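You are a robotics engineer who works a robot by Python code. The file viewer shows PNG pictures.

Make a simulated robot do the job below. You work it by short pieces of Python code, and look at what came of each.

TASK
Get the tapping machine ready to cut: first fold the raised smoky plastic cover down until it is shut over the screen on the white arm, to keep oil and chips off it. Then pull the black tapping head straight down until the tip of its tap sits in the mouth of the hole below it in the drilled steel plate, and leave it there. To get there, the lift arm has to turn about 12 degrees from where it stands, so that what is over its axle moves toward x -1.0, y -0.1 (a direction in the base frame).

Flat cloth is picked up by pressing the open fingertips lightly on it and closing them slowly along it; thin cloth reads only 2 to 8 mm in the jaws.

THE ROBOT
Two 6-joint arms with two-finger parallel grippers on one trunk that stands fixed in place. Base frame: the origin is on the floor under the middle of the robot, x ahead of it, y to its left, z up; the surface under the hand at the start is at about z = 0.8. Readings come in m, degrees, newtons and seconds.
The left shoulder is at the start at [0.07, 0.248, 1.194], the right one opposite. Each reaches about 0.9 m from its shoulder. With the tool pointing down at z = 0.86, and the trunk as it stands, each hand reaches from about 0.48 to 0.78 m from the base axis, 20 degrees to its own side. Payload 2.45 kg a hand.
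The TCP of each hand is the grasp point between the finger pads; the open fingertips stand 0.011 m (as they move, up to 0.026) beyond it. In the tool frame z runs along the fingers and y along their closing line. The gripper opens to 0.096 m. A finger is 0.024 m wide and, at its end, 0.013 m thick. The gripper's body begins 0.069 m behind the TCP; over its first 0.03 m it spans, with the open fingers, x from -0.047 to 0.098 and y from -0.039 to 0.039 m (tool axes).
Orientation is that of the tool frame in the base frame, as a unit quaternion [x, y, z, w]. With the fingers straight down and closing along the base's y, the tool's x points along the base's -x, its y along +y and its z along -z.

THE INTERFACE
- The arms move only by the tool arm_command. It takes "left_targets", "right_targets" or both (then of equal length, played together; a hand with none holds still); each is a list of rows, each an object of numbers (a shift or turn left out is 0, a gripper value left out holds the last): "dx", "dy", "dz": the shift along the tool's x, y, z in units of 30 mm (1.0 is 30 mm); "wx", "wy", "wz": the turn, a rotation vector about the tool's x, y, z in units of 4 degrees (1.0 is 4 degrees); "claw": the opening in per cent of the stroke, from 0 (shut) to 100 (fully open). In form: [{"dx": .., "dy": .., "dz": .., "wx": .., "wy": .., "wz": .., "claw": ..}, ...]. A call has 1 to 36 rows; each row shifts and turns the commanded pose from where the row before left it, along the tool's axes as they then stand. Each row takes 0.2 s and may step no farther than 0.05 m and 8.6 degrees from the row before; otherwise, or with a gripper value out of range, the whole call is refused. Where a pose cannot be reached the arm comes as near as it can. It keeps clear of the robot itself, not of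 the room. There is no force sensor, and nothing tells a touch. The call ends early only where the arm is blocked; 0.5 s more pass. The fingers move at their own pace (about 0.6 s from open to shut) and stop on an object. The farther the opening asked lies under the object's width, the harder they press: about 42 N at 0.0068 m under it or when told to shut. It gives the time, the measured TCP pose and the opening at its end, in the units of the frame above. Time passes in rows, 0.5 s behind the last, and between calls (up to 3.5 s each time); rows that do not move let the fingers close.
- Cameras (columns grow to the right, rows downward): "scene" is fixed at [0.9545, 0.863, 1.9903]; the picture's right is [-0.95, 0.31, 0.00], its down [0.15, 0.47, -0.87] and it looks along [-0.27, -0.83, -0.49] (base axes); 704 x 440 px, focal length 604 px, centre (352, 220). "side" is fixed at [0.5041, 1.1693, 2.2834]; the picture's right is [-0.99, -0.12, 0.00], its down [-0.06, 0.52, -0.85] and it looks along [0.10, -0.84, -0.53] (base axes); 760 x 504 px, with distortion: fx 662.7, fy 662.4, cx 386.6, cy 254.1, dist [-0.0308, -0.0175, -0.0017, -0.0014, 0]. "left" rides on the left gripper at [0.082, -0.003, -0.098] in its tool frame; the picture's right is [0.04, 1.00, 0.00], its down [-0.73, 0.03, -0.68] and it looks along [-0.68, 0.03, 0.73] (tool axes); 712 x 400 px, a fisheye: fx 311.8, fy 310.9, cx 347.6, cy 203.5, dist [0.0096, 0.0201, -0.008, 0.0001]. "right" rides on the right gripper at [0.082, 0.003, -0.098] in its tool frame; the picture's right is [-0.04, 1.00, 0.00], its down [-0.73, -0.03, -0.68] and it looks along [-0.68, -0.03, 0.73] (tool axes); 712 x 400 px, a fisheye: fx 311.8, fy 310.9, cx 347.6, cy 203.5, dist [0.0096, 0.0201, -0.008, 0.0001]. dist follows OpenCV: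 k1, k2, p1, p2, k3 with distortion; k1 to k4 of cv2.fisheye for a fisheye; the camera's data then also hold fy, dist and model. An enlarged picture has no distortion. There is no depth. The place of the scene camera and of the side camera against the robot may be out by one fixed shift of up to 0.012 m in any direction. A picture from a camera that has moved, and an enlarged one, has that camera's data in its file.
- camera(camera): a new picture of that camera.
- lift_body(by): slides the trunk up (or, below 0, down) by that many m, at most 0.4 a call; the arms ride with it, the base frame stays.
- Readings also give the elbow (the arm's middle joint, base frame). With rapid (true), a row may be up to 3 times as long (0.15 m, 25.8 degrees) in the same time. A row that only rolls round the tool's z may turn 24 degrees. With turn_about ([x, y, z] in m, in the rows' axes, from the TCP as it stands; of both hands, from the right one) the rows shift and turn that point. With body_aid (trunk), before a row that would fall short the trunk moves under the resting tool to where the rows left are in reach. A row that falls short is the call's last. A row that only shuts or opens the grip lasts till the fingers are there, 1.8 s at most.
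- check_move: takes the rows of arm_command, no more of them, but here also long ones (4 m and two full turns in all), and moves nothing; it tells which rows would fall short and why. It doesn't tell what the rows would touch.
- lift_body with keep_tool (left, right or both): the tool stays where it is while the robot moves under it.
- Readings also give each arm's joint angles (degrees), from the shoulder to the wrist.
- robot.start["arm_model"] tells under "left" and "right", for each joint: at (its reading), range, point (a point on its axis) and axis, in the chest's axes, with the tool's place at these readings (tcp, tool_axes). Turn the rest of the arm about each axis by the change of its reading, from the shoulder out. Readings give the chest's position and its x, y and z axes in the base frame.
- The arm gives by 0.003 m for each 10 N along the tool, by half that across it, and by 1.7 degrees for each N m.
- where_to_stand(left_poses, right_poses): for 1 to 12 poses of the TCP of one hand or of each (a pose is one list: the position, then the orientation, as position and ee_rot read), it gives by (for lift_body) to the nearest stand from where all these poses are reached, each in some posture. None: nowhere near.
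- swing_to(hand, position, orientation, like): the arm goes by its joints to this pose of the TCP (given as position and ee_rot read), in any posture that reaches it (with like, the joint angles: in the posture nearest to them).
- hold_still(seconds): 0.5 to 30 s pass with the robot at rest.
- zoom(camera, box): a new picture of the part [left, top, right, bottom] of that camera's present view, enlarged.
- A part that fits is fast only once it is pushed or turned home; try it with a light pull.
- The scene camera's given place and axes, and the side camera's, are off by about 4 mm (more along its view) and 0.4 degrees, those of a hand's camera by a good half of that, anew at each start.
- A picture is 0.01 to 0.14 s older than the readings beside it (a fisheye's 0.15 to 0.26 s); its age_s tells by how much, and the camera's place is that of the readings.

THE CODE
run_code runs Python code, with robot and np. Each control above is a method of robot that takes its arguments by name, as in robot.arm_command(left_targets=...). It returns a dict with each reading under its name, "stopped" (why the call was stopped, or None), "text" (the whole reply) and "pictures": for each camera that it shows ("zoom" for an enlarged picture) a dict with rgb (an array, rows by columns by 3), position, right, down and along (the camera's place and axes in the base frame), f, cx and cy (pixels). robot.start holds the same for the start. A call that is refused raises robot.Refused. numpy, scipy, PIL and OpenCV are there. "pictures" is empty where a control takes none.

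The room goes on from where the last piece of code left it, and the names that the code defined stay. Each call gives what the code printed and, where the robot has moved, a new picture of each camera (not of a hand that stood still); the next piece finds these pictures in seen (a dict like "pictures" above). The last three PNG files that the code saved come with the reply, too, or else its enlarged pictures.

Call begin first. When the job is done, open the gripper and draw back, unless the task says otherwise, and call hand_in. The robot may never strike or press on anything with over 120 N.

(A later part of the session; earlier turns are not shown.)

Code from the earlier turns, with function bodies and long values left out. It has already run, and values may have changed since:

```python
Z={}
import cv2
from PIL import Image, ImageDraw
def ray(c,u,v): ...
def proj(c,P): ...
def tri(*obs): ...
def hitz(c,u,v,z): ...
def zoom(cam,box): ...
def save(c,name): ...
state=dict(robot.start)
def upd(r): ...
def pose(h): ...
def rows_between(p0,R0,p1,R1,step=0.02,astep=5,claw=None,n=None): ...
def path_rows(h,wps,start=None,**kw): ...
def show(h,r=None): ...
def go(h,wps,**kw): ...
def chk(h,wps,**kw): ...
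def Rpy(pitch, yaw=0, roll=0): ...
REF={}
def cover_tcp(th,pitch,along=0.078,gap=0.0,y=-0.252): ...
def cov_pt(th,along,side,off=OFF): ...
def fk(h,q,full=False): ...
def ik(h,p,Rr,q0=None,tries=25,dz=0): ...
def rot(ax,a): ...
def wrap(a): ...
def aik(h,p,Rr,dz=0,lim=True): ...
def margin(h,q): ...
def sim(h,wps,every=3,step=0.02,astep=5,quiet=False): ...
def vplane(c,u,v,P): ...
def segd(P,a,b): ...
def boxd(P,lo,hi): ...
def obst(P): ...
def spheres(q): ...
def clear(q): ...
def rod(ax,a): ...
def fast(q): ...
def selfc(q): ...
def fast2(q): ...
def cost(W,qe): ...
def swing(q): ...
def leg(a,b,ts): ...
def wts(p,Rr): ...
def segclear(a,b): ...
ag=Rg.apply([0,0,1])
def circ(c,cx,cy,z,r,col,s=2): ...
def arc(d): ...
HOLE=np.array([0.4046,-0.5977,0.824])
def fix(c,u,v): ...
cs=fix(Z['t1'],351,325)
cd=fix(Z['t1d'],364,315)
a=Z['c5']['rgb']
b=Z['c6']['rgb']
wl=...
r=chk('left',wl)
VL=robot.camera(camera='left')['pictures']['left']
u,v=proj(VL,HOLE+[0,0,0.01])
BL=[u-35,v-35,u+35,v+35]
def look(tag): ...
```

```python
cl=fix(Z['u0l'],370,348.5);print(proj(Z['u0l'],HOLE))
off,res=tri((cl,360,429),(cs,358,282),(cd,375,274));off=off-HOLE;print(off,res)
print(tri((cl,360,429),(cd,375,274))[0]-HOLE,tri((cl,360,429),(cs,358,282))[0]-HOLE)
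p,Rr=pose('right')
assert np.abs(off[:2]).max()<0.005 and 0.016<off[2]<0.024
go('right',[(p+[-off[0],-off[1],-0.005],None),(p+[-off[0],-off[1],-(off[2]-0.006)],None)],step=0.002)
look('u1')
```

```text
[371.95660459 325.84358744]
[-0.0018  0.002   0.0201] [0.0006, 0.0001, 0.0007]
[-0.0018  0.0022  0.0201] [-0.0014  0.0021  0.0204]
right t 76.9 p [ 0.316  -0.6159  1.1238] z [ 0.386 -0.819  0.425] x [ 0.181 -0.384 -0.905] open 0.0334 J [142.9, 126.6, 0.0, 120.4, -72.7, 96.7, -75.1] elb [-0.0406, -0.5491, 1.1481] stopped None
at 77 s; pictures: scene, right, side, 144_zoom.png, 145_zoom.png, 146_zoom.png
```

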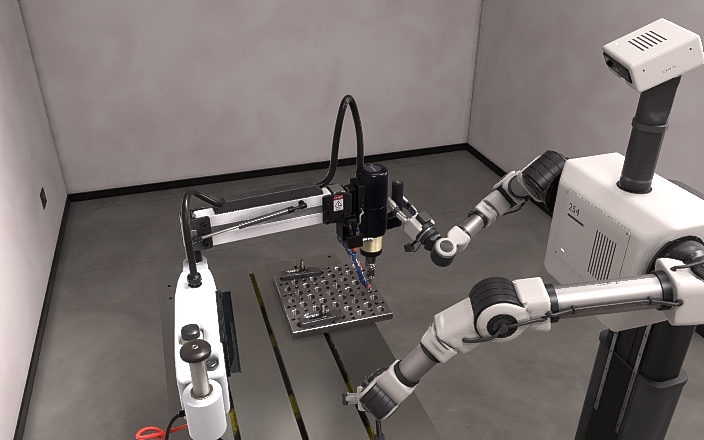

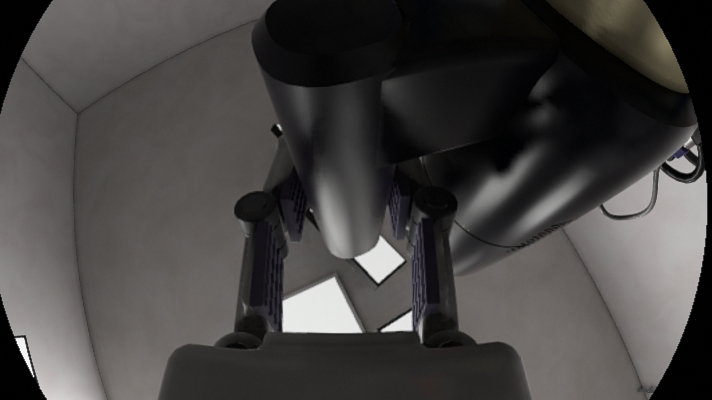

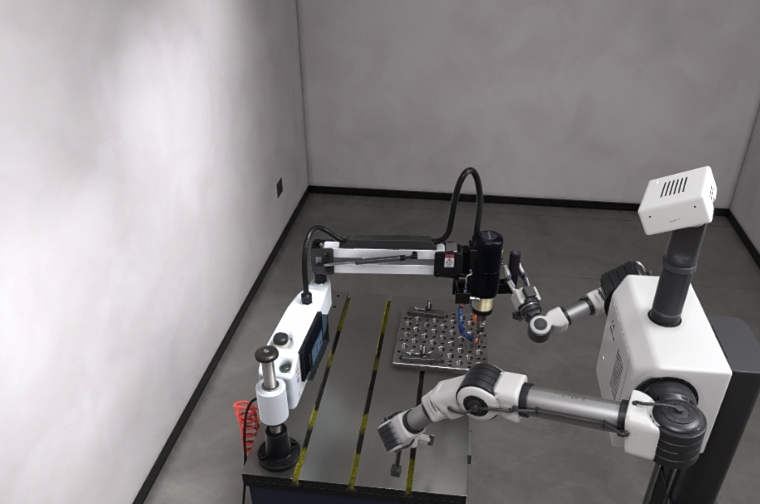

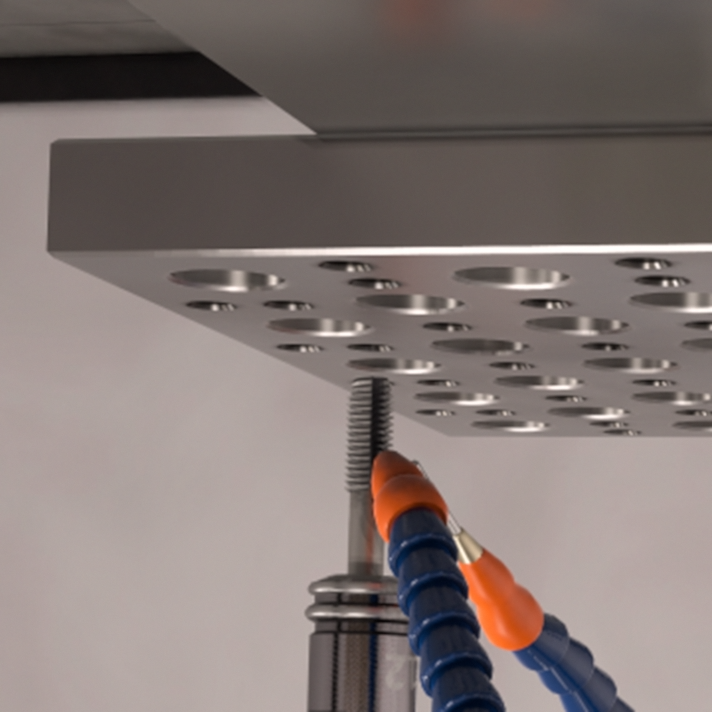

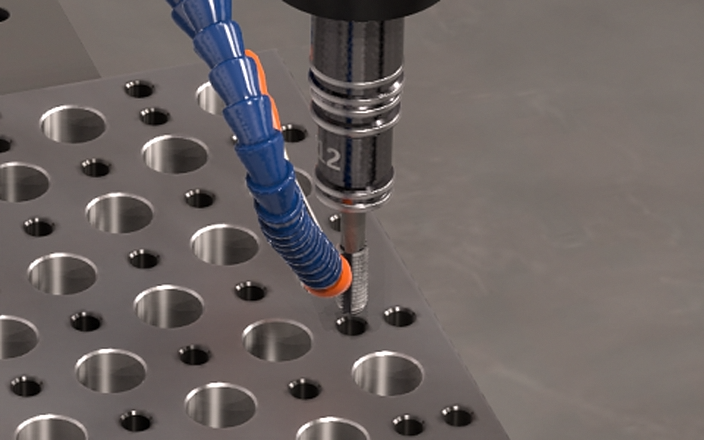

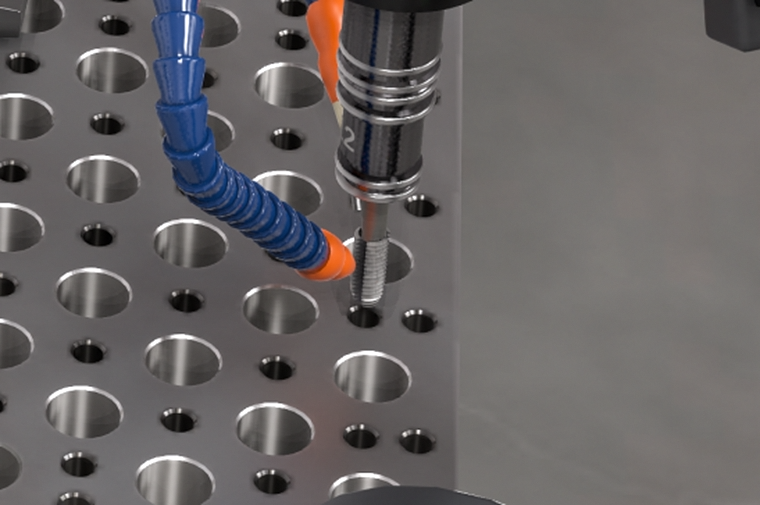

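```python
def crops(tag,name,mark=None):
    out=[]
    for k,(u,v),cc in(('l',(370,365),cl),('s',(352,305),cs),('d',(365,297),cd)):
        im=Image.fromarray(Z[tag+k]['rgb']).crop((u-45,v-60,u+45,v+60)).resize((450,600),Image.LANCZOS)
        im=Image.fromarray(np.clip((np.array(im)/255.)**0.75*255,0,255).astype('uint8'))
        if mark is not None:
            dr=ImageDraw.Draw(im)
            for P,r,col in mark:
                dr.line([tuple((proj(cc,np.array(P)+[r*np.cos(t),r*np.sin(t),0])-[u-45,v-60]+.5)*5) for t in np.linspace(0,6.3,30)],fill=col)
        if k=='l': im=im.rotate(180)
        out.append(np.array(im))
    Image.fromarray(np.hstack(out)).save(name)
cl=fix(Z['u1l'],370,347)
off,res=tri((cl,371,380),(cs,352,308),(cd,367,299));off=off-HOLE;print(off,res)
crops('u1','c1.png',[(HOLE,.0062,'lime'),(HOLE+off,.0043,'red')])
```

```text
[0.     0.0008 0.0081] [0.0008, 0.0001, 0.0008]
at 77 s; pictures: c1.png
```

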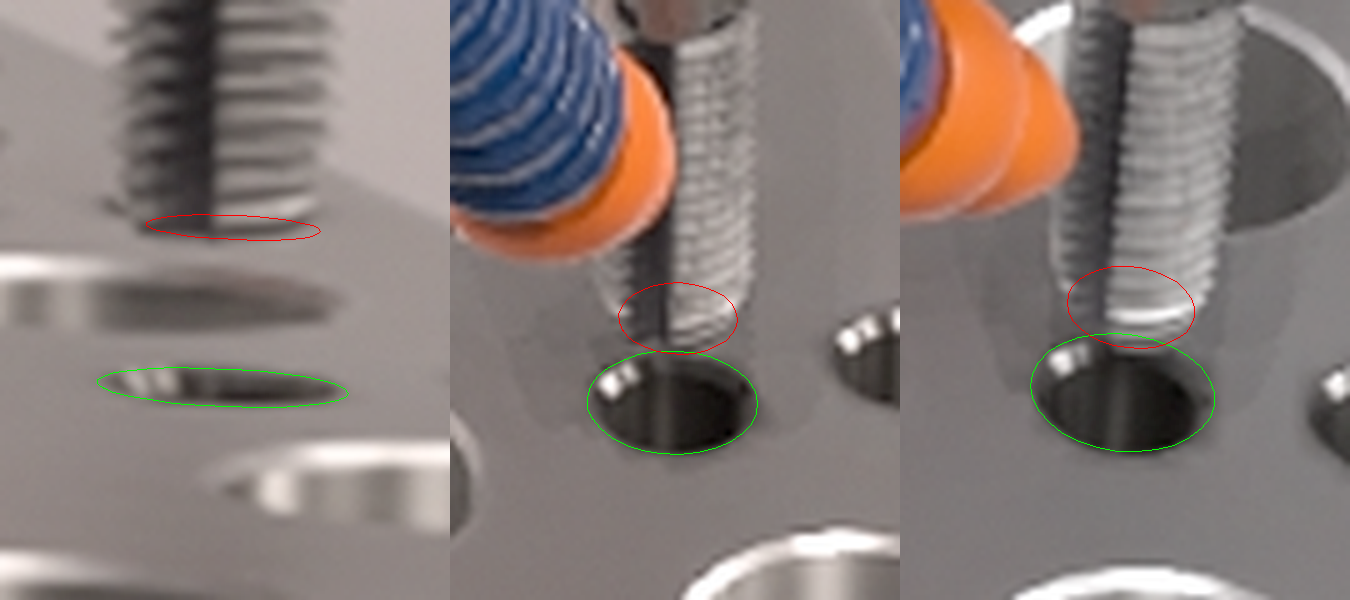

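```python
p,Rr=pose('right')
go('right',[(p+[0,-0.0005,-0.007],None)],step=0.0012)
look('u2');crops('u2','c2.png',[(HOLE,.0062,'lime')])
```

```text
right t 78.3 p [ 0.3154 -0.6161  1.1177] z [ 0.388 -0.819  0.424] x [ 0.18  -0.384 -0.906] open 0.0334 J [143.4, 128.0, 0.0, 119.3, -73.5, 95.5, -74.8] elb [-0.0417, -0.5424, 1.143] stopped None
at 78 s; pictures: scene, right, side, c2.png
```

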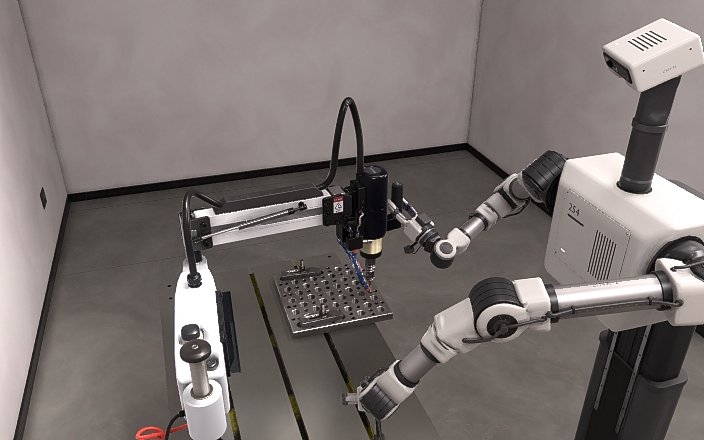

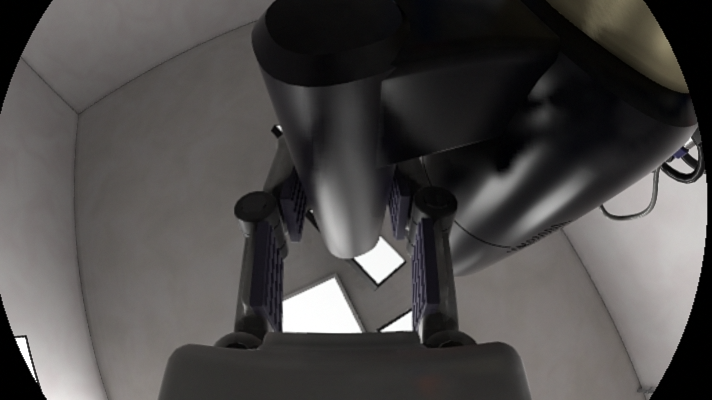

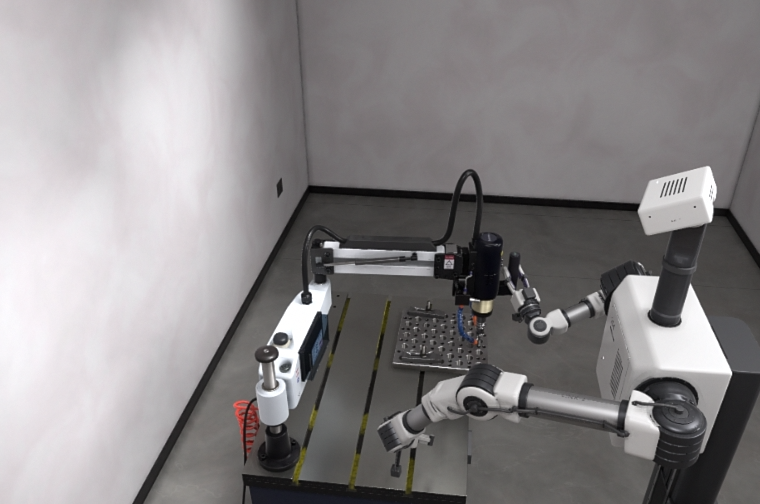

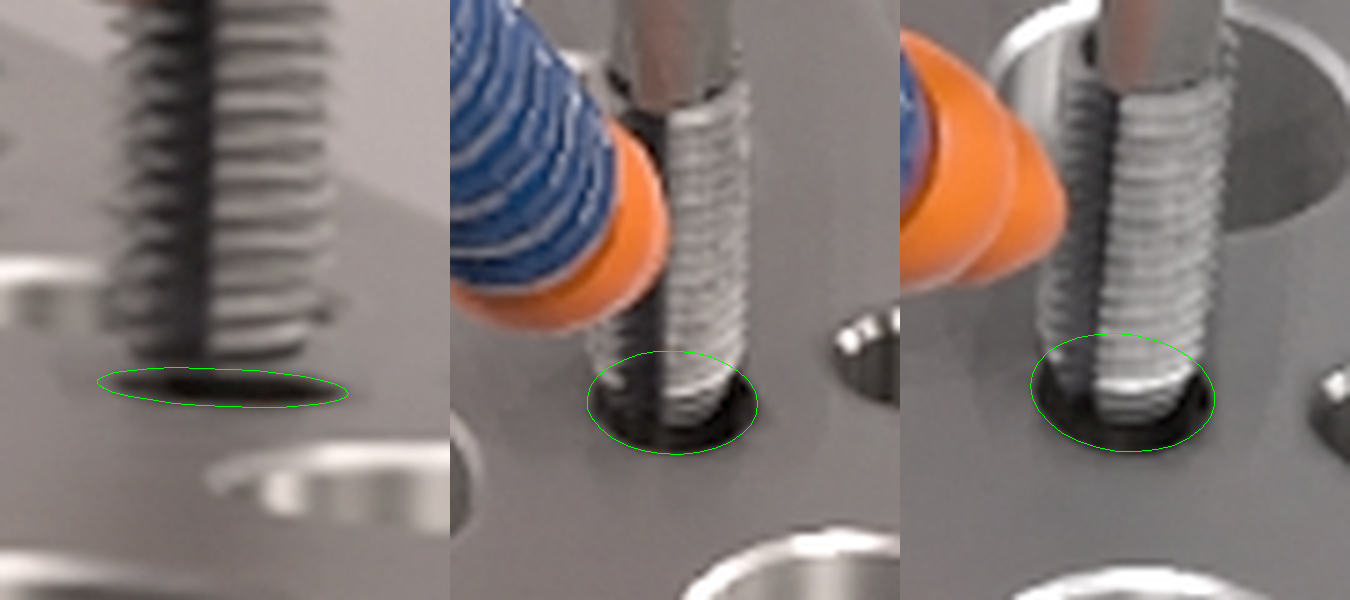

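```python
p,Rr=pose('right')
go('right',[(p+[0,0,-0.0045],None)],step=0.001)
look('u3');crops('u3','c3.png',[(HOLE,.0062,'lime')])
def shift(a,b,k,box):
    A=cv2.cvtColor(Z[a+k]['rgb'],cv2.COLOR_RGB2GRAY).astype(np.float32);B=cv2.cvtColor(Z[b+k]['rgb'],cv2.COLOR_RGB2GRAY).astype(np.float32)
    l,t,r_,bo=box;res=cv2.matchTemplate(B,A[t:bo,l:r_],cv2.TM_CCOEFF_NORMED);_,mv,_,(x,y)=cv2.minMaxLoc(res)
    sub=lambda a,b,c:(a-c)/(2*(a-2*b+c))
    return round(x+sub(*res[y,x-1:x+2])-l,1),round(y+sub(*res[y-1:y+2,x])-t,1),round(mv,2)
for t in('u2','u3'):print(t,shift('u1',t,'l',(300,520,470,660)),shift('u1',t,'s',(310,60,405,210)),shift('u1',t,'d',(338,40,440,200)))
```

```text
right t 79.5 p [ 0.3159 -0.615   1.1144] z [ 0.384 -0.819  0.427] x [ 0.181 -0.386 -0.904] open 0.0334 J [143.9, 129.1, 0.0, 118.8, -74.4, 94.7, -74.7] elb [-0.0451, -0.5366, 1.1374] stopped None
u2 (np.float32(0.8), np.float32(-26.1), 0.99) (np.float32(-1.7), np.float32(14.6), 0.94) (np.float32(-2.4), np.float32(14.4), 0.9)
u3 (np.float32(0.0), np.float32(-42.7), 0.98) (np.float32(-0.3), np.float32(25.0), 0.97) (np.float32(-2.9), np.float32(25.6), 0.91)
at 79 s; pictures: scene, right, side, c3.png
```

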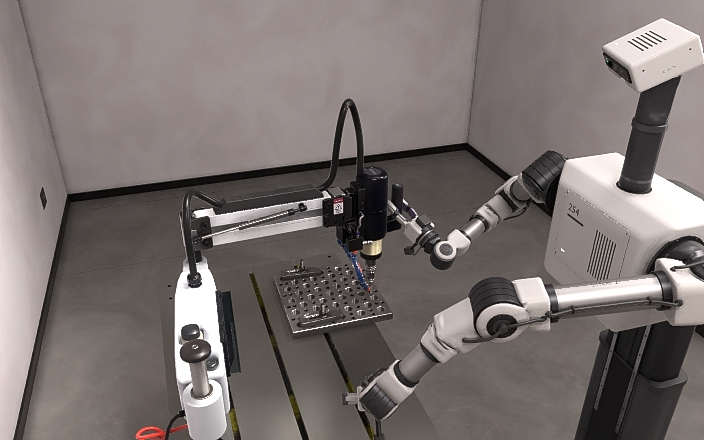

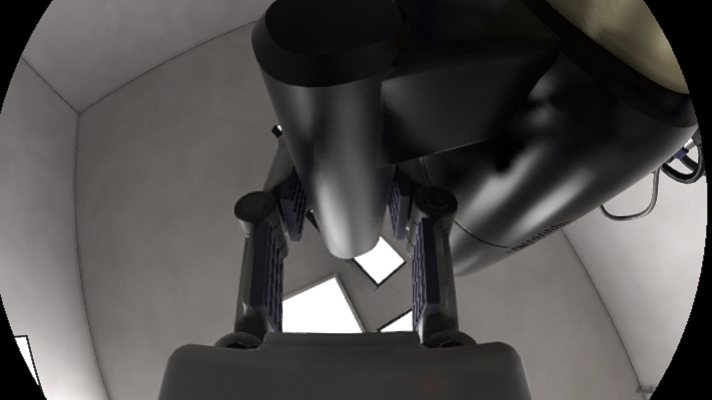

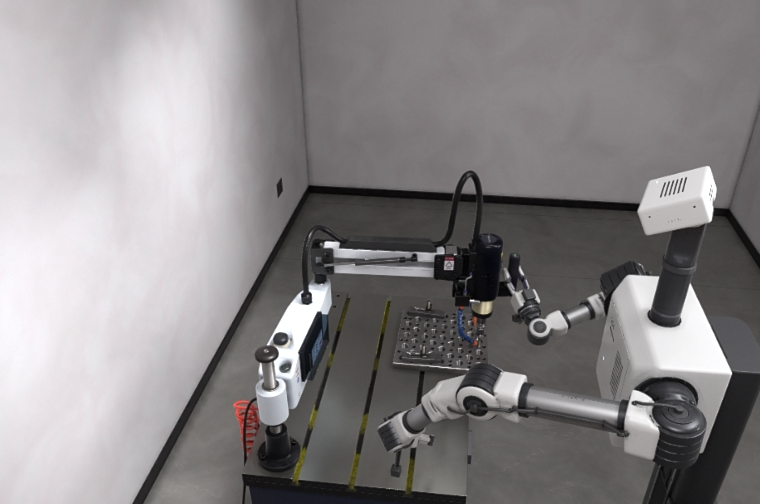

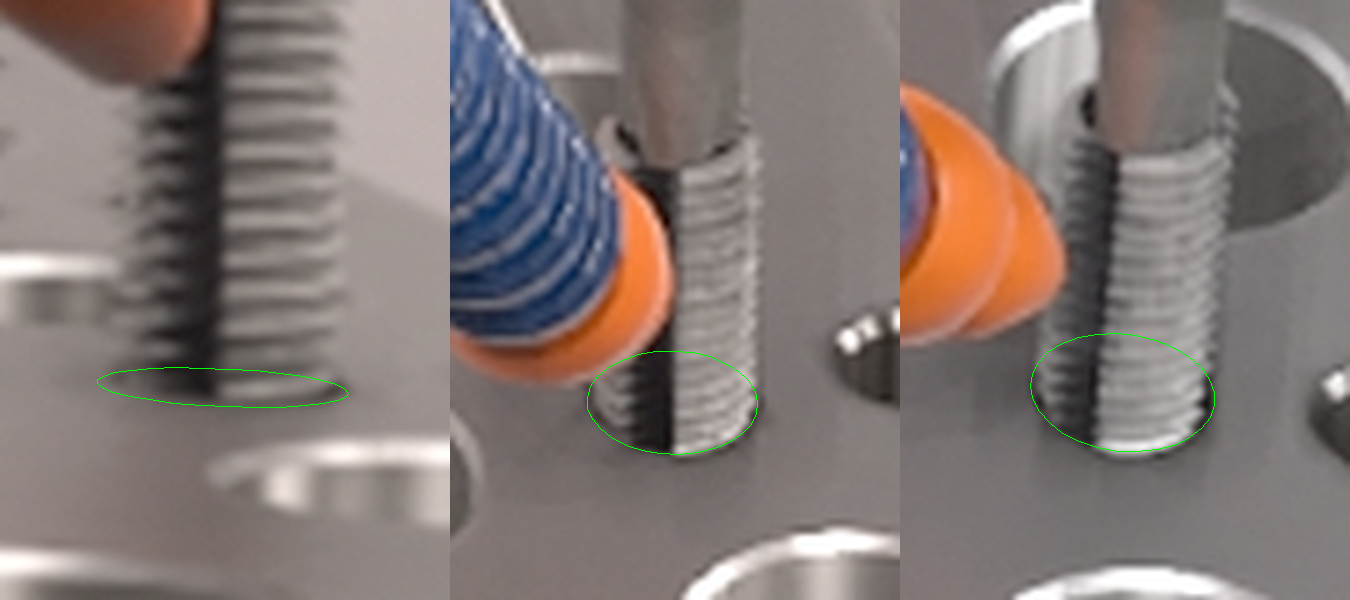

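```python
p,Rr=pose('right')
go('right',[(p+[0,-0.0003,-0.002],None)],step=0.001)
look('u4');crops('u4','c4.png',[(HOLE,.0062,'lime')])
for t in('u4',):print(t,shift('u1',t,'l',(300,520,470,660)),shift('u1',t,'s',(310,60,405,210)),shift('u1',t,'d',(338,40,440,200)))
Z['arm_d2']=zoom('side',[300,215,480,295]);save(Z['arm_d2'],'arm2.png');save(REF['arm_d'],'arm1.png')
```

```text
right t 80.3 p [ 0.3159 -0.6149  1.1139] z [ 0.382 -0.82   0.426] x [ 0.179 -0.386 -0.905] open 0.0334 J [144.1, 129.3, 0.0, 118.5, -74.4, 94.4, -74.7] elb [-0.0446, -0.5415, 1.1335] stopped None
u4 (np.float32(-0.8), np.float32(-49.1), 0.97) (np.float32(0.0), np.float32(26.4), 0.95) (np.float32(-2.8), np.float32(27.2), 0.92)
at 80 s; pictures: scene, side, c4.png, arm2.png, arm1.png
```

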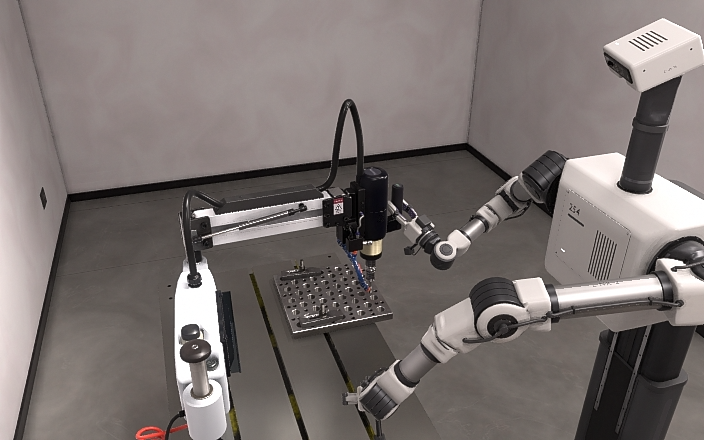

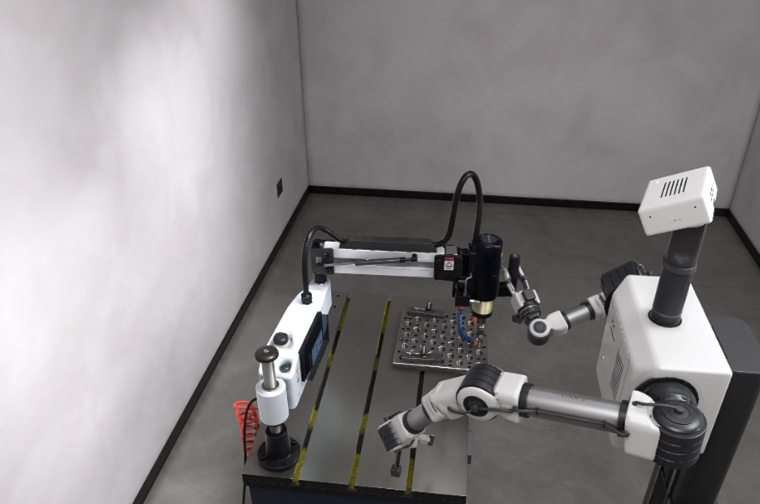

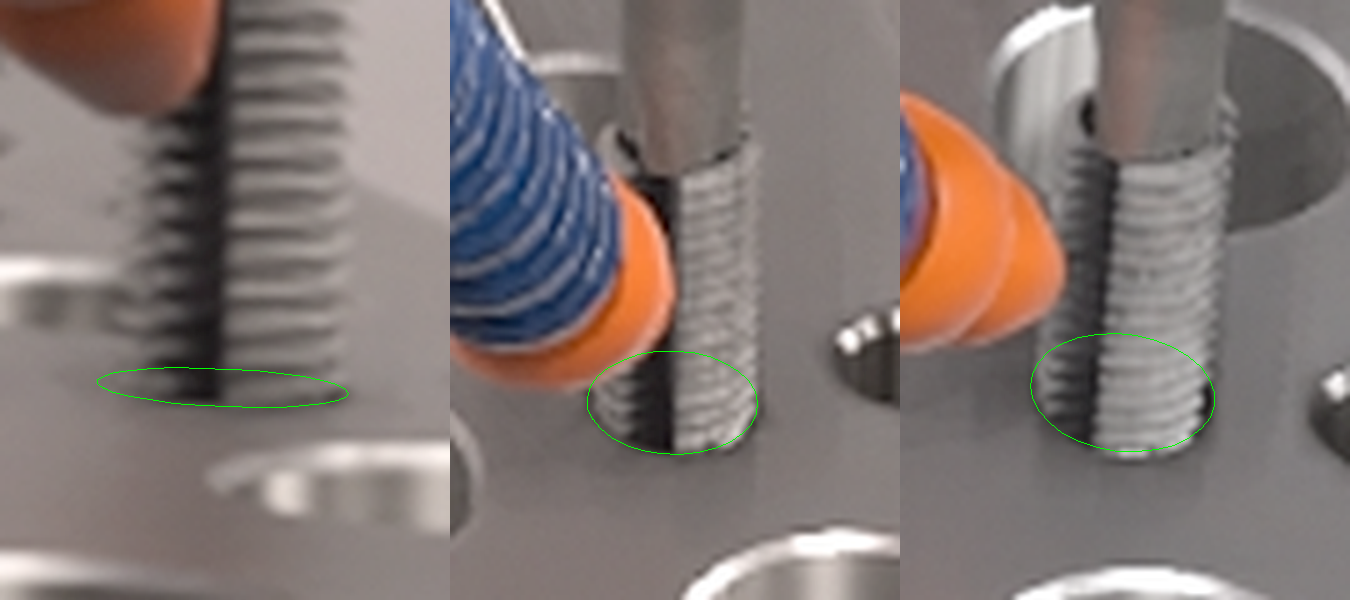

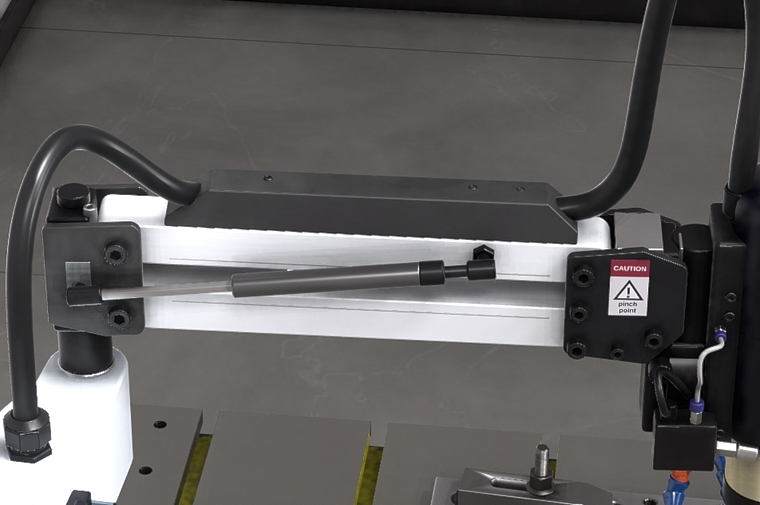

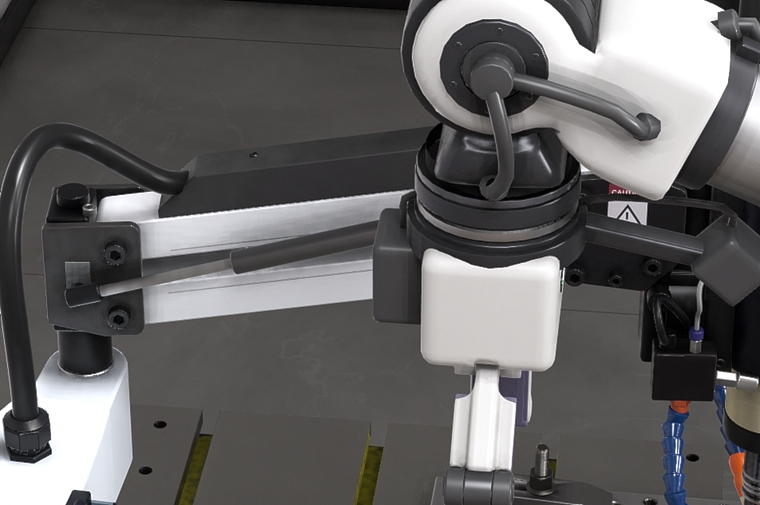

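```python
def onarm(c,u,v):
    o,d=ray(c,u,v);n=np.array([-0.1,0.995,0]);return o+d*((np.array([0.895,-0.54,1.14])-o)@n)/(d@n)
def ang(c,a,b):
    d=onarm(c,*b)-onarm(c,*a);return np.degrees(np.arctan2(d[2],np.hypot(d[0],d[1])))
def edge(c,us,v0,v1):
    g=c['rgb'].astype(float).mean(2);vs=[]
    for u in us:
        col=g[v0:v1,u-2:u+3].mean(1);dd=col[:-1]-col[1:];i=np.argmax(dd);w=dd[i-1:i+2].clip(0);vs.append(v0+i+.5+(w@[-1,0,1])/w.sum())
    k=np.polyfit(us,vs,1);return (us[0],np.polyval(k,us[0])),(us[-1],np.polyval(k,us[-1]))
e1=edge(REF['arm_d'],list(range(160,365,10)),290,335);e2=edge(Z['arm_d2'],list(range(160,365,10)),315,355)
print(e1,e2,ang(REF['arm_d'],*e1),ang(Z['arm_d2'],*e2))
p,Rr=pose('right')
go('right',[(p+[0.0003,-0.0006,-0.0015],None)],step=0.001)
look('u5');crops('u5','c5.png',[(HOLE,.0062,'lime')])
for t in('u5',):print(t,shift('u1',t,'l',(300,520,470,660)),shift('u1',t,'l',(30,130,330,320)),shift('u1',t,'s',(310,60,405,210)),shift('u1',t,'d',(338,40,440,200)))
```

```text
((160, np.float64(321.94434527367184)), (360, np.float64(299.58220900434907))) ((160, np.float64(327.78504541879045)), (360, np.float64(336.9847253234212))) 8.238010041031457 -2.471724415667149
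right t 80.8 p [ 0.3152 -0.6164  1.1128] z [ 0.383 -0.818  0.428] x [ 0.182 -0.387 -0.904] open 0.0334 J [144.1, 129.3, 0.0, 118.3, -74.4, 94.4, -74.4] elb [-0.0444, -0.5391, 1.1342] stopped None
u5 (np.float32(1.9), np.float32(-50.4), 0.97) (np.float32(1.2), np.float32(-1.5), 0.99) (np.float32(-0.3), np.float32(26.2), 0.96) (np.float32(-2.9), np.float32(26.9), 0.92)
at 81 s; pictures: scene, side, c5.png
```

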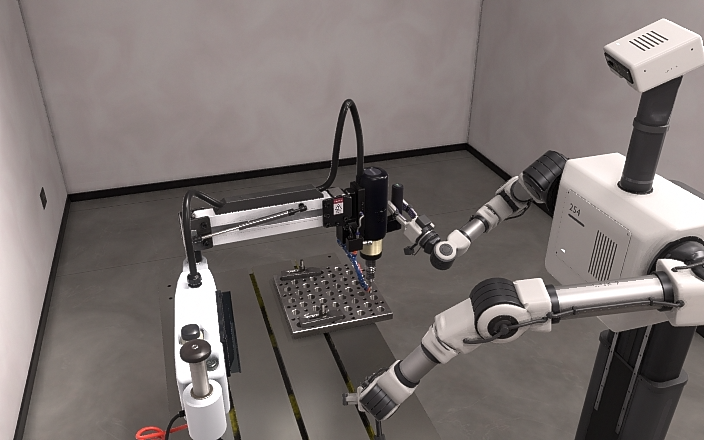

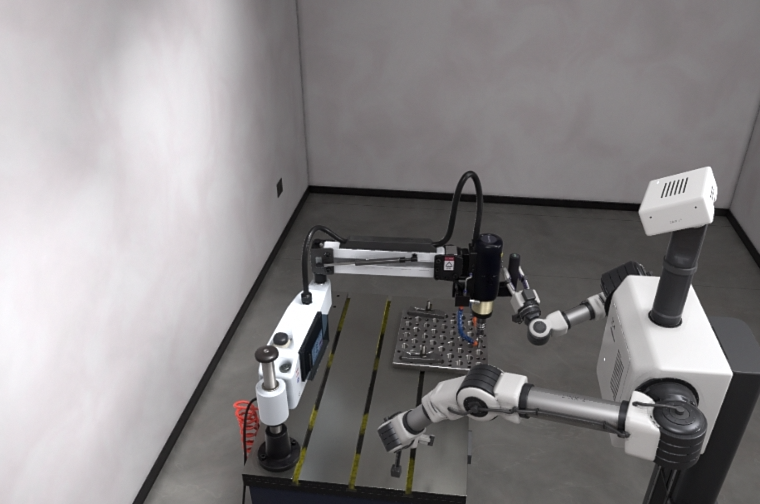

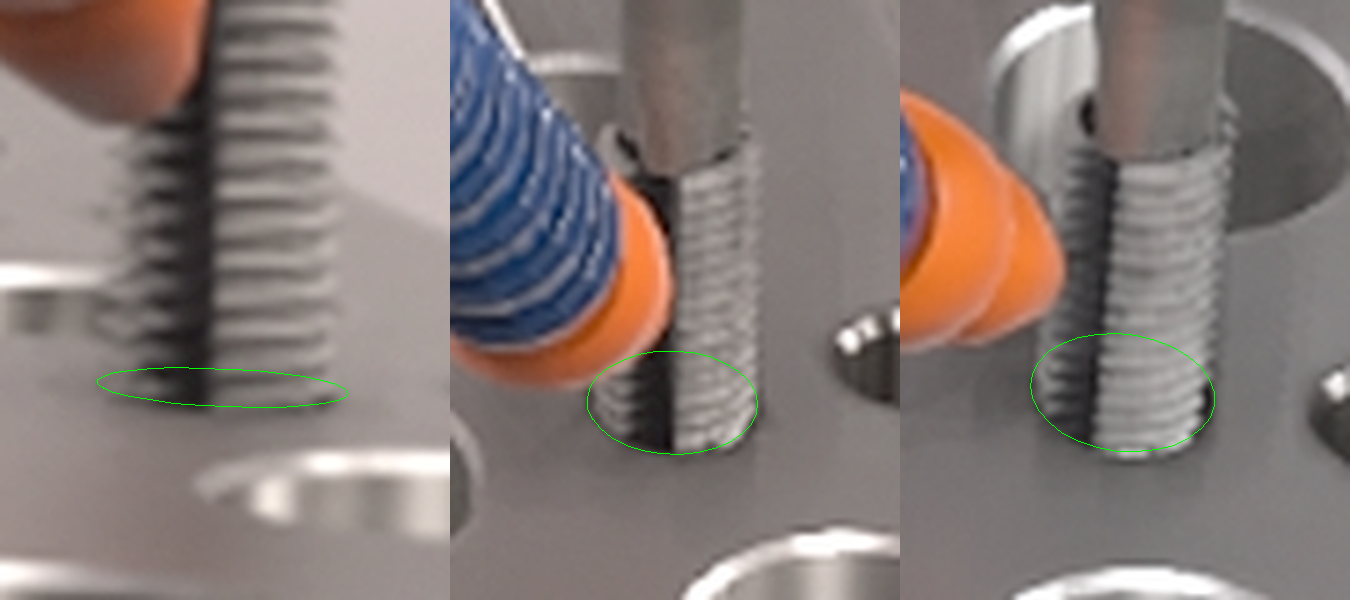

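```python
def rel(d,n=2):
    p,Rr=pose('right');return go('right',[(p+np.array(d),None)],n=n)
def rep(t):
    look(t);a=shift('u1',t,'l',(300,520,470,660));b=shift('u1',t,'l',(30,130,330,320))
    print(t,'left',round(float(a[0]-b[0]),1),round(float(a[1]-b[1]),1),'scene',[float(x) for x in shift('u1',t,'s',(310,60,405,210))[:2]],'side',[float(x) for x in shift('u1',t,'d',(338,40,440,200))[:2]])
for i,d in enumerate([(0,-0.0015,0),(0.0015,0.0015,0),(-0.0015,0.0015,0),(-0.0015,-0.0015,0),(0.0015,0,0)]):
    rel(d);rep(f'w{i}')
crops('w4','c6.png',[(HOLE,.0062,'lime')])
```

```text
right t 81.3 p [ 0.3162 -0.6174  1.1129] z [ 0.384 -0.819  0.427] x [ 0.181 -0.386 -0.904] open 0.0334 J [144.2, 129.2, 0.0, 118.1, -74.3, 94.3, -74.3] elb [-0.0444, -0.5391, 1.1342] stopped None
w0 left 2.3 -48.7 scene [-1.5, 25.299999237060547] side [-3.799999952316284, 25.799999237060547]
right t 81.8 p [ 0.3164 -0.6176  1.1129] z [ 0.384 -0.819  0.427] x [ 0.181 -0.386 -0.904] open 0.0334 J [144.3, 129.3, 0.0, 118.0, -74.4, 94.2, -74.4] elb [-0.0444, -0.5391, 1.1342] stopped None
w1 left 2.6 -48.6 scene [-2.0999999046325684, 25.200000762939453] side [-4.099999904632568, 25.299999237060547]
right t 82.4 p [ 0.3165 -0.6174  1.1128] z [ 0.382 -0.819  0.429] x [ 0.181 -0.388 -0.903] open 0.0334 J [144.4, 129.4, 0.0, 118.2, -74.5, 94.2, -74.6] elb [-0.0411, -0.5422, 1.1345] stopped None
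w2 left 3.5 -48.3 scene [-2.0999999046325684, 25.399999618530273] side [-4.5, 25.600000381469727]
right t 83.0 p [ 0.3165 -0.6172  1.1128] z [ 0.382 -0.819  0.429] x [ 0.181 -0.388 -0.903] open 0.0334 J [144.1, 129.2, 0.0, 118.1, -74.3, 94.5, -74.2] elb [-0.0441, -0.5433, 1.1357] stopped None
w3 left 3.0 -49.1 scene [-2.200000047683716, 25.799999237060547] side [-4.400000095367432, 26.0]
right t 83.7 p [ 0.3164 -0.6173  1.1128] z [ 0.381 -0.82   0.428] x [ 0.182 -0.387 -0.904] open 0.0334 J [144.2, 129.3, 0.0, 118.1, -74.4, 94.3, -74.4] elb [-0.0457, -0.5372, 1.1354] stopped None
w4 left 2.8 -48.8 scene [-2.0, 25.700000762939453] side [-4.199999809265137, 25.899999618530273]
at 84 s; pictures: scene, side, c6.png
```

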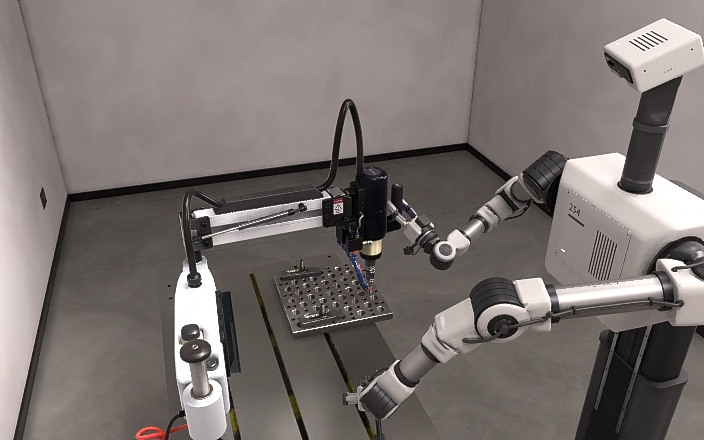

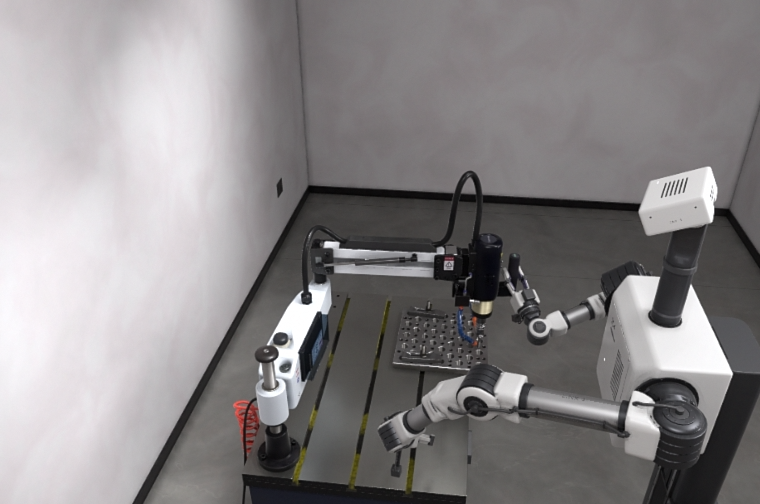

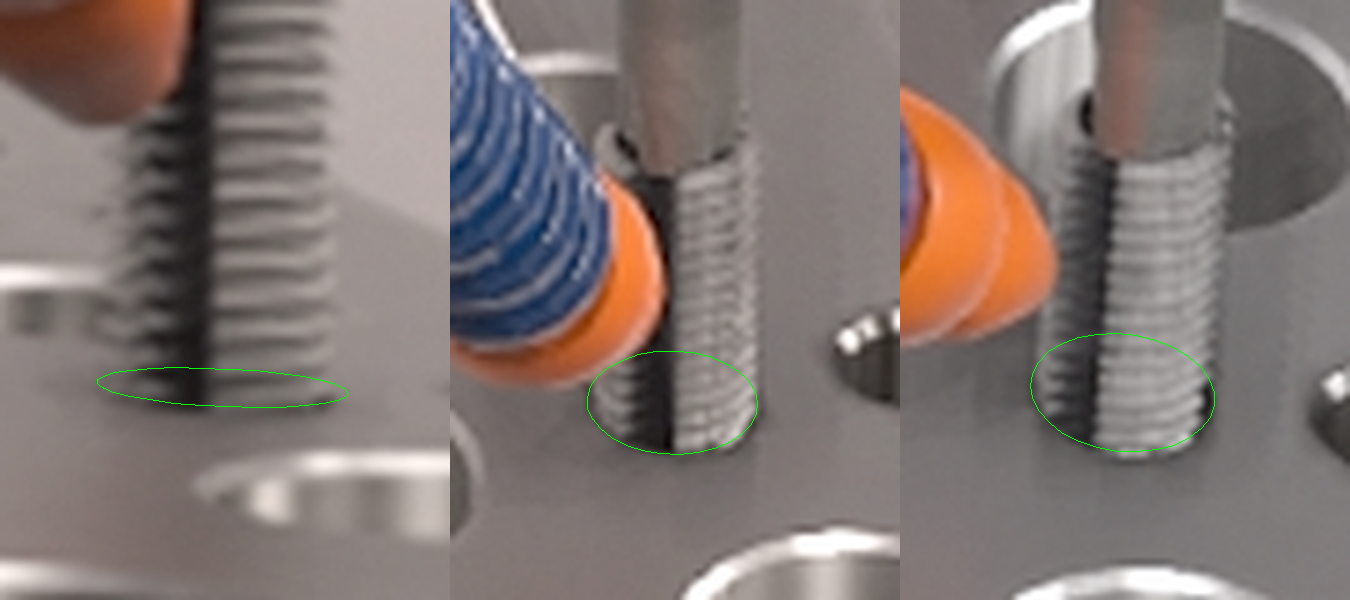

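```python
def rep(t):
    look(t)
    f=lambda x:[round(float(y),1) for y in x[:2]]
    a=shift('u1',t,'l',(300,520,470,660));b=shift('u1',t,'l',(30,130,330,320))
    print('  ',t,'left',round(float(a[0]-b[0]),1),round(float(a[1]-b[1]),1),'scene',f(shift('u1',t,'s',(310,60,405,210))),'side',f(shift('u1',t,'d',(338,40,440,200))),'tap scene',f(shift('u1',t,'s',(315,225,372,290))),'tap side',f(shift('u1',t,'d',(335,215,392,275))))
rep('x0')
for i in range(3):
    rel((0,0,0.0015));rep(f'x{i+1}')
crops('x3','c7.png',[(HOLE,.0062,'lime')])
```

```text
x0 left 2.8 -48.8 scene [-2.0, 25.7] side [-4.2, 25.9] tap scene [-2.2, 25.4] tap side [-16.0, -212.8]
right t 84.1 p [ 0.3164 -0.6174  1.1128] z [ 0.383 -0.818  0.428] x [ 0.182 -0.387 -0.904] open 0.0334 J [144.2, 129.3, 0.0, 118.2, -74.4, 94.3, -74.4] elb [-0.0457, -0.5372, 1.1354] stopped None
   x1 left 3.1 -48.5 scene [-2.1, 25.6] side [-4.2, 25.8] tap scene [-2.3, 25.3] tap side [-16.0, -212.9]
right t 84.6 p [ 0.3164 -0.6175  1.1128] z [ 0.384 -0.819  0.427] x [ 0.181 -0.386 -0.904] open 0.0334 J [144.1, 129.2, 0.0, 118.4, -74.3, 94.5, -74.5] elb [-0.0403, -0.5399, 1.1334] stopped None
   x2 left 3.0 -48.6 scene [-1.8, 25.5] side [-4.2, 25.7] tap scene [-2.4, 25.2] tap side [-16.0, -213.0]
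right t 85.5 p [ 0.3164 -0.6176  1.1128] z [ 0.387 -0.82   0.422] x [ 0.18  -0.381 -0.907] open 0.0334 J [143.6, 128.8, 0.0, 118.9, -74.0, 94.9, -74.5] elb [-0.0449, -0.5413, 1.1378] stopped None
   x3 left 3.5 -48.6 scene [-1.9, 25.3] side [-4.1, 25.4] tap scene [-2.4, 25.1] tap side [-16.0, -213.1]
at 86 s; pictures: scene, side, c7.png
```

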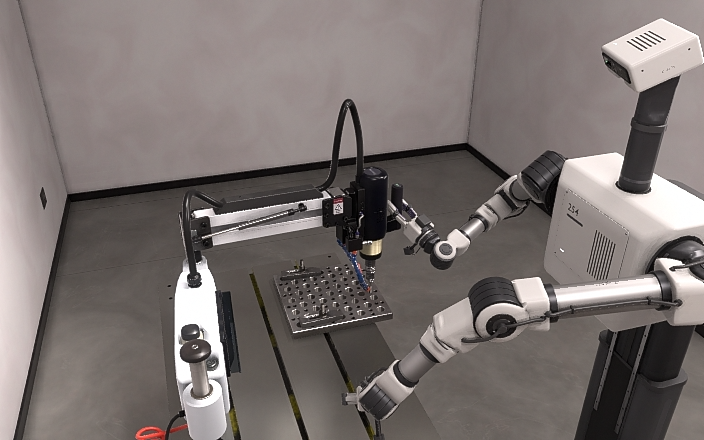

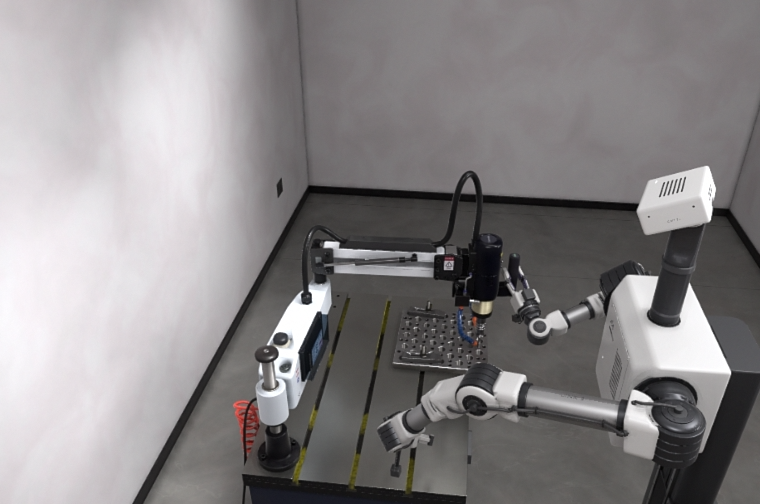

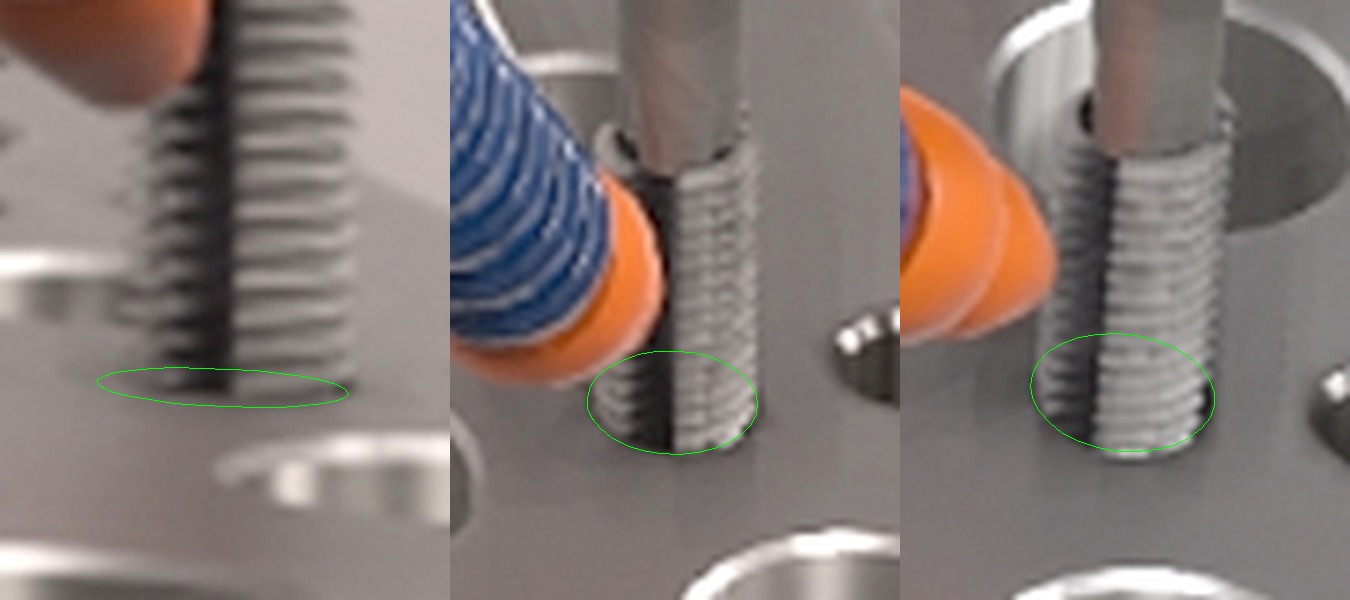

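```python
rel((0,0,-0.008),n=8);rep('y0')
crops('y0','c8.png',[(HOLE,.0062,'lime')])
print(state['chest position'],state['chest axes'])
```

```text
right t 87.3 p [ 0.3164 -0.6174  1.1127] z [ 0.382 -0.819  0.427] x [ 0.183 -0.386 -0.904] open 0.0334 J [144.5, 129.4, 0.0, 117.8, -74.4, 94.0, -74.3] elb [-0.0439, -0.5406, 1.1292] stopped None
   y0 left 2.5 -48.6 scene [-1.8, 25.7] side [-3.9, 26.0] tap scene [-1.9, 25.4] tap side [-15.7, -212.8]
[0.0018, 0.0004, 1.3448] [[1.0, -0.0003, -0.001], [0.0003, 1.0, -0.0002], [0.001, 0.0002, 1.0]]
at 87 s; pictures: scene, side, c8.png
```

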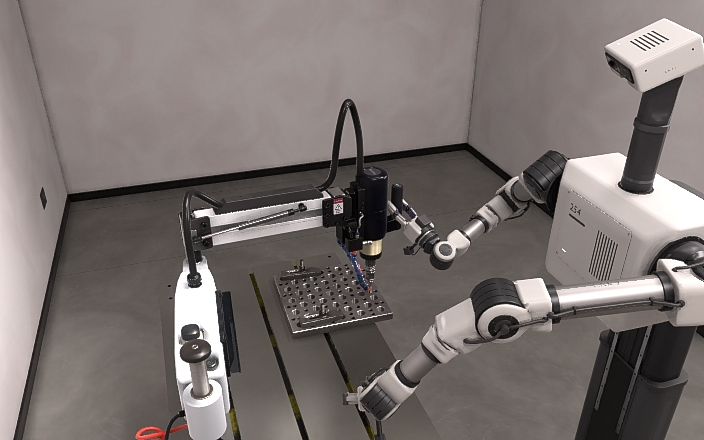

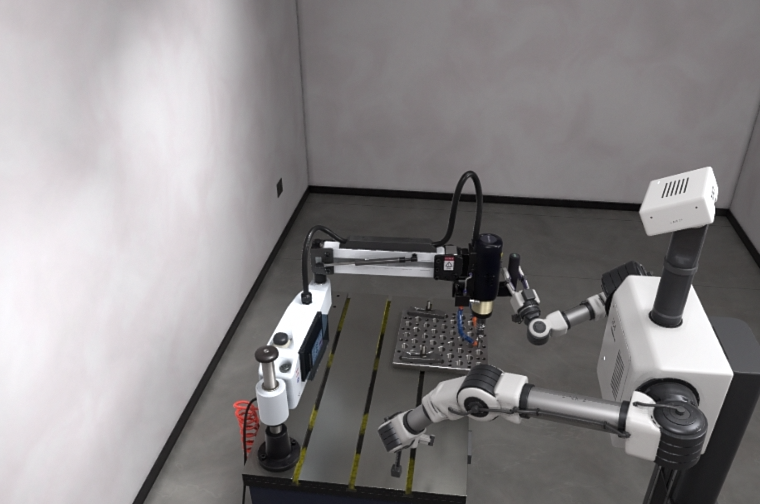

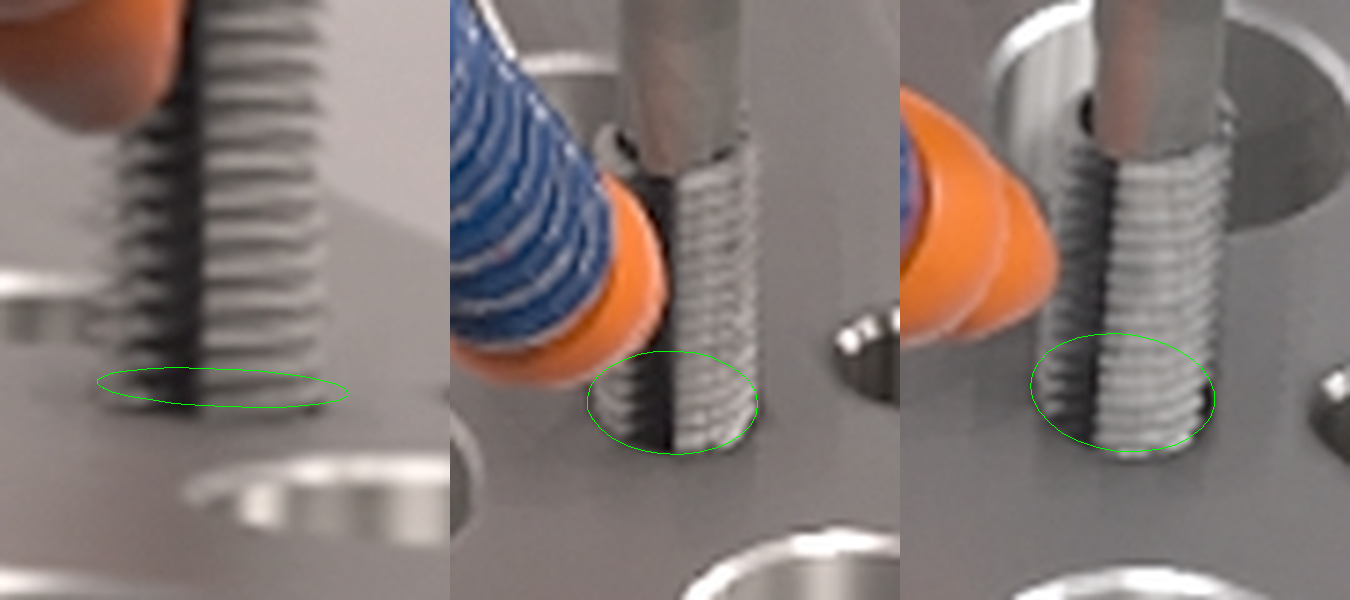

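```python
rel((0,0,0.0045),n=4);rep('z0')
r=upd(robot.arm_command(right_targets=[dict(claw=32),dict(claw=38),dict(claw=46),dict(claw=46)]));show('right',r);rep('z1')
p,Rr=pose('right')
wps=[(p-ag*0.06,None)]
sim('right',wps);r=chk('right',wps)
```

```text
right t 88.2 p [ 0.3165 -0.6175  1.1127] z [ 0.381 -0.82   0.428] x [ 0.182 -0.387 -0.904] open 0.0334 J [144.2, 129.2, 0.0, 118.0, -74.4, 94.4, -74.2] elb [-0.0423, -0.5362, 1.133] stopped None
   z0 left 2.8 -49.1 scene [-2.1, 25.8] side [-4.2, 25.9] tap scene [-2.3, 25.5] tap side [-16.1, -212.7]
right t 89.4 p [ 0.3165 -0.6176  1.1101] z [ 0.381 -0.82   0.427] x [ 0.18  -0.387 -0.904] open 0.0443 J [144.1, 129.6, 0.0, 118.0, -74.7, 94.3, -74.2] elb [-0.0466, -0.539, 1.1333] stopped None
   z1 left 3.5 -48.1 scene [-1.9, 25.3] side [-4.1, 25.5] tap scene [-2.4, 25.2] tap side [-16.0, -213.0]
[ 0.299 -0.581  1.091] [145. 140.   0. 119. -84.  89. -77.] elb [-0.07 -0.49  1.09] wr [ 0.22 -0.41  1.  ]
[ 0.294 -0.568  1.085] [145. 144.   0. 119. -87.  87. -78.] elb [-0.08 -0.47  1.08] wr [ 0.21 -0.4   1.  ]
max joint step 4.0
2 every row is in reach
at 89 s; pictures: scene, right, side, 216_zoom.png, 217_zoom.png, 218_zoom.png
```

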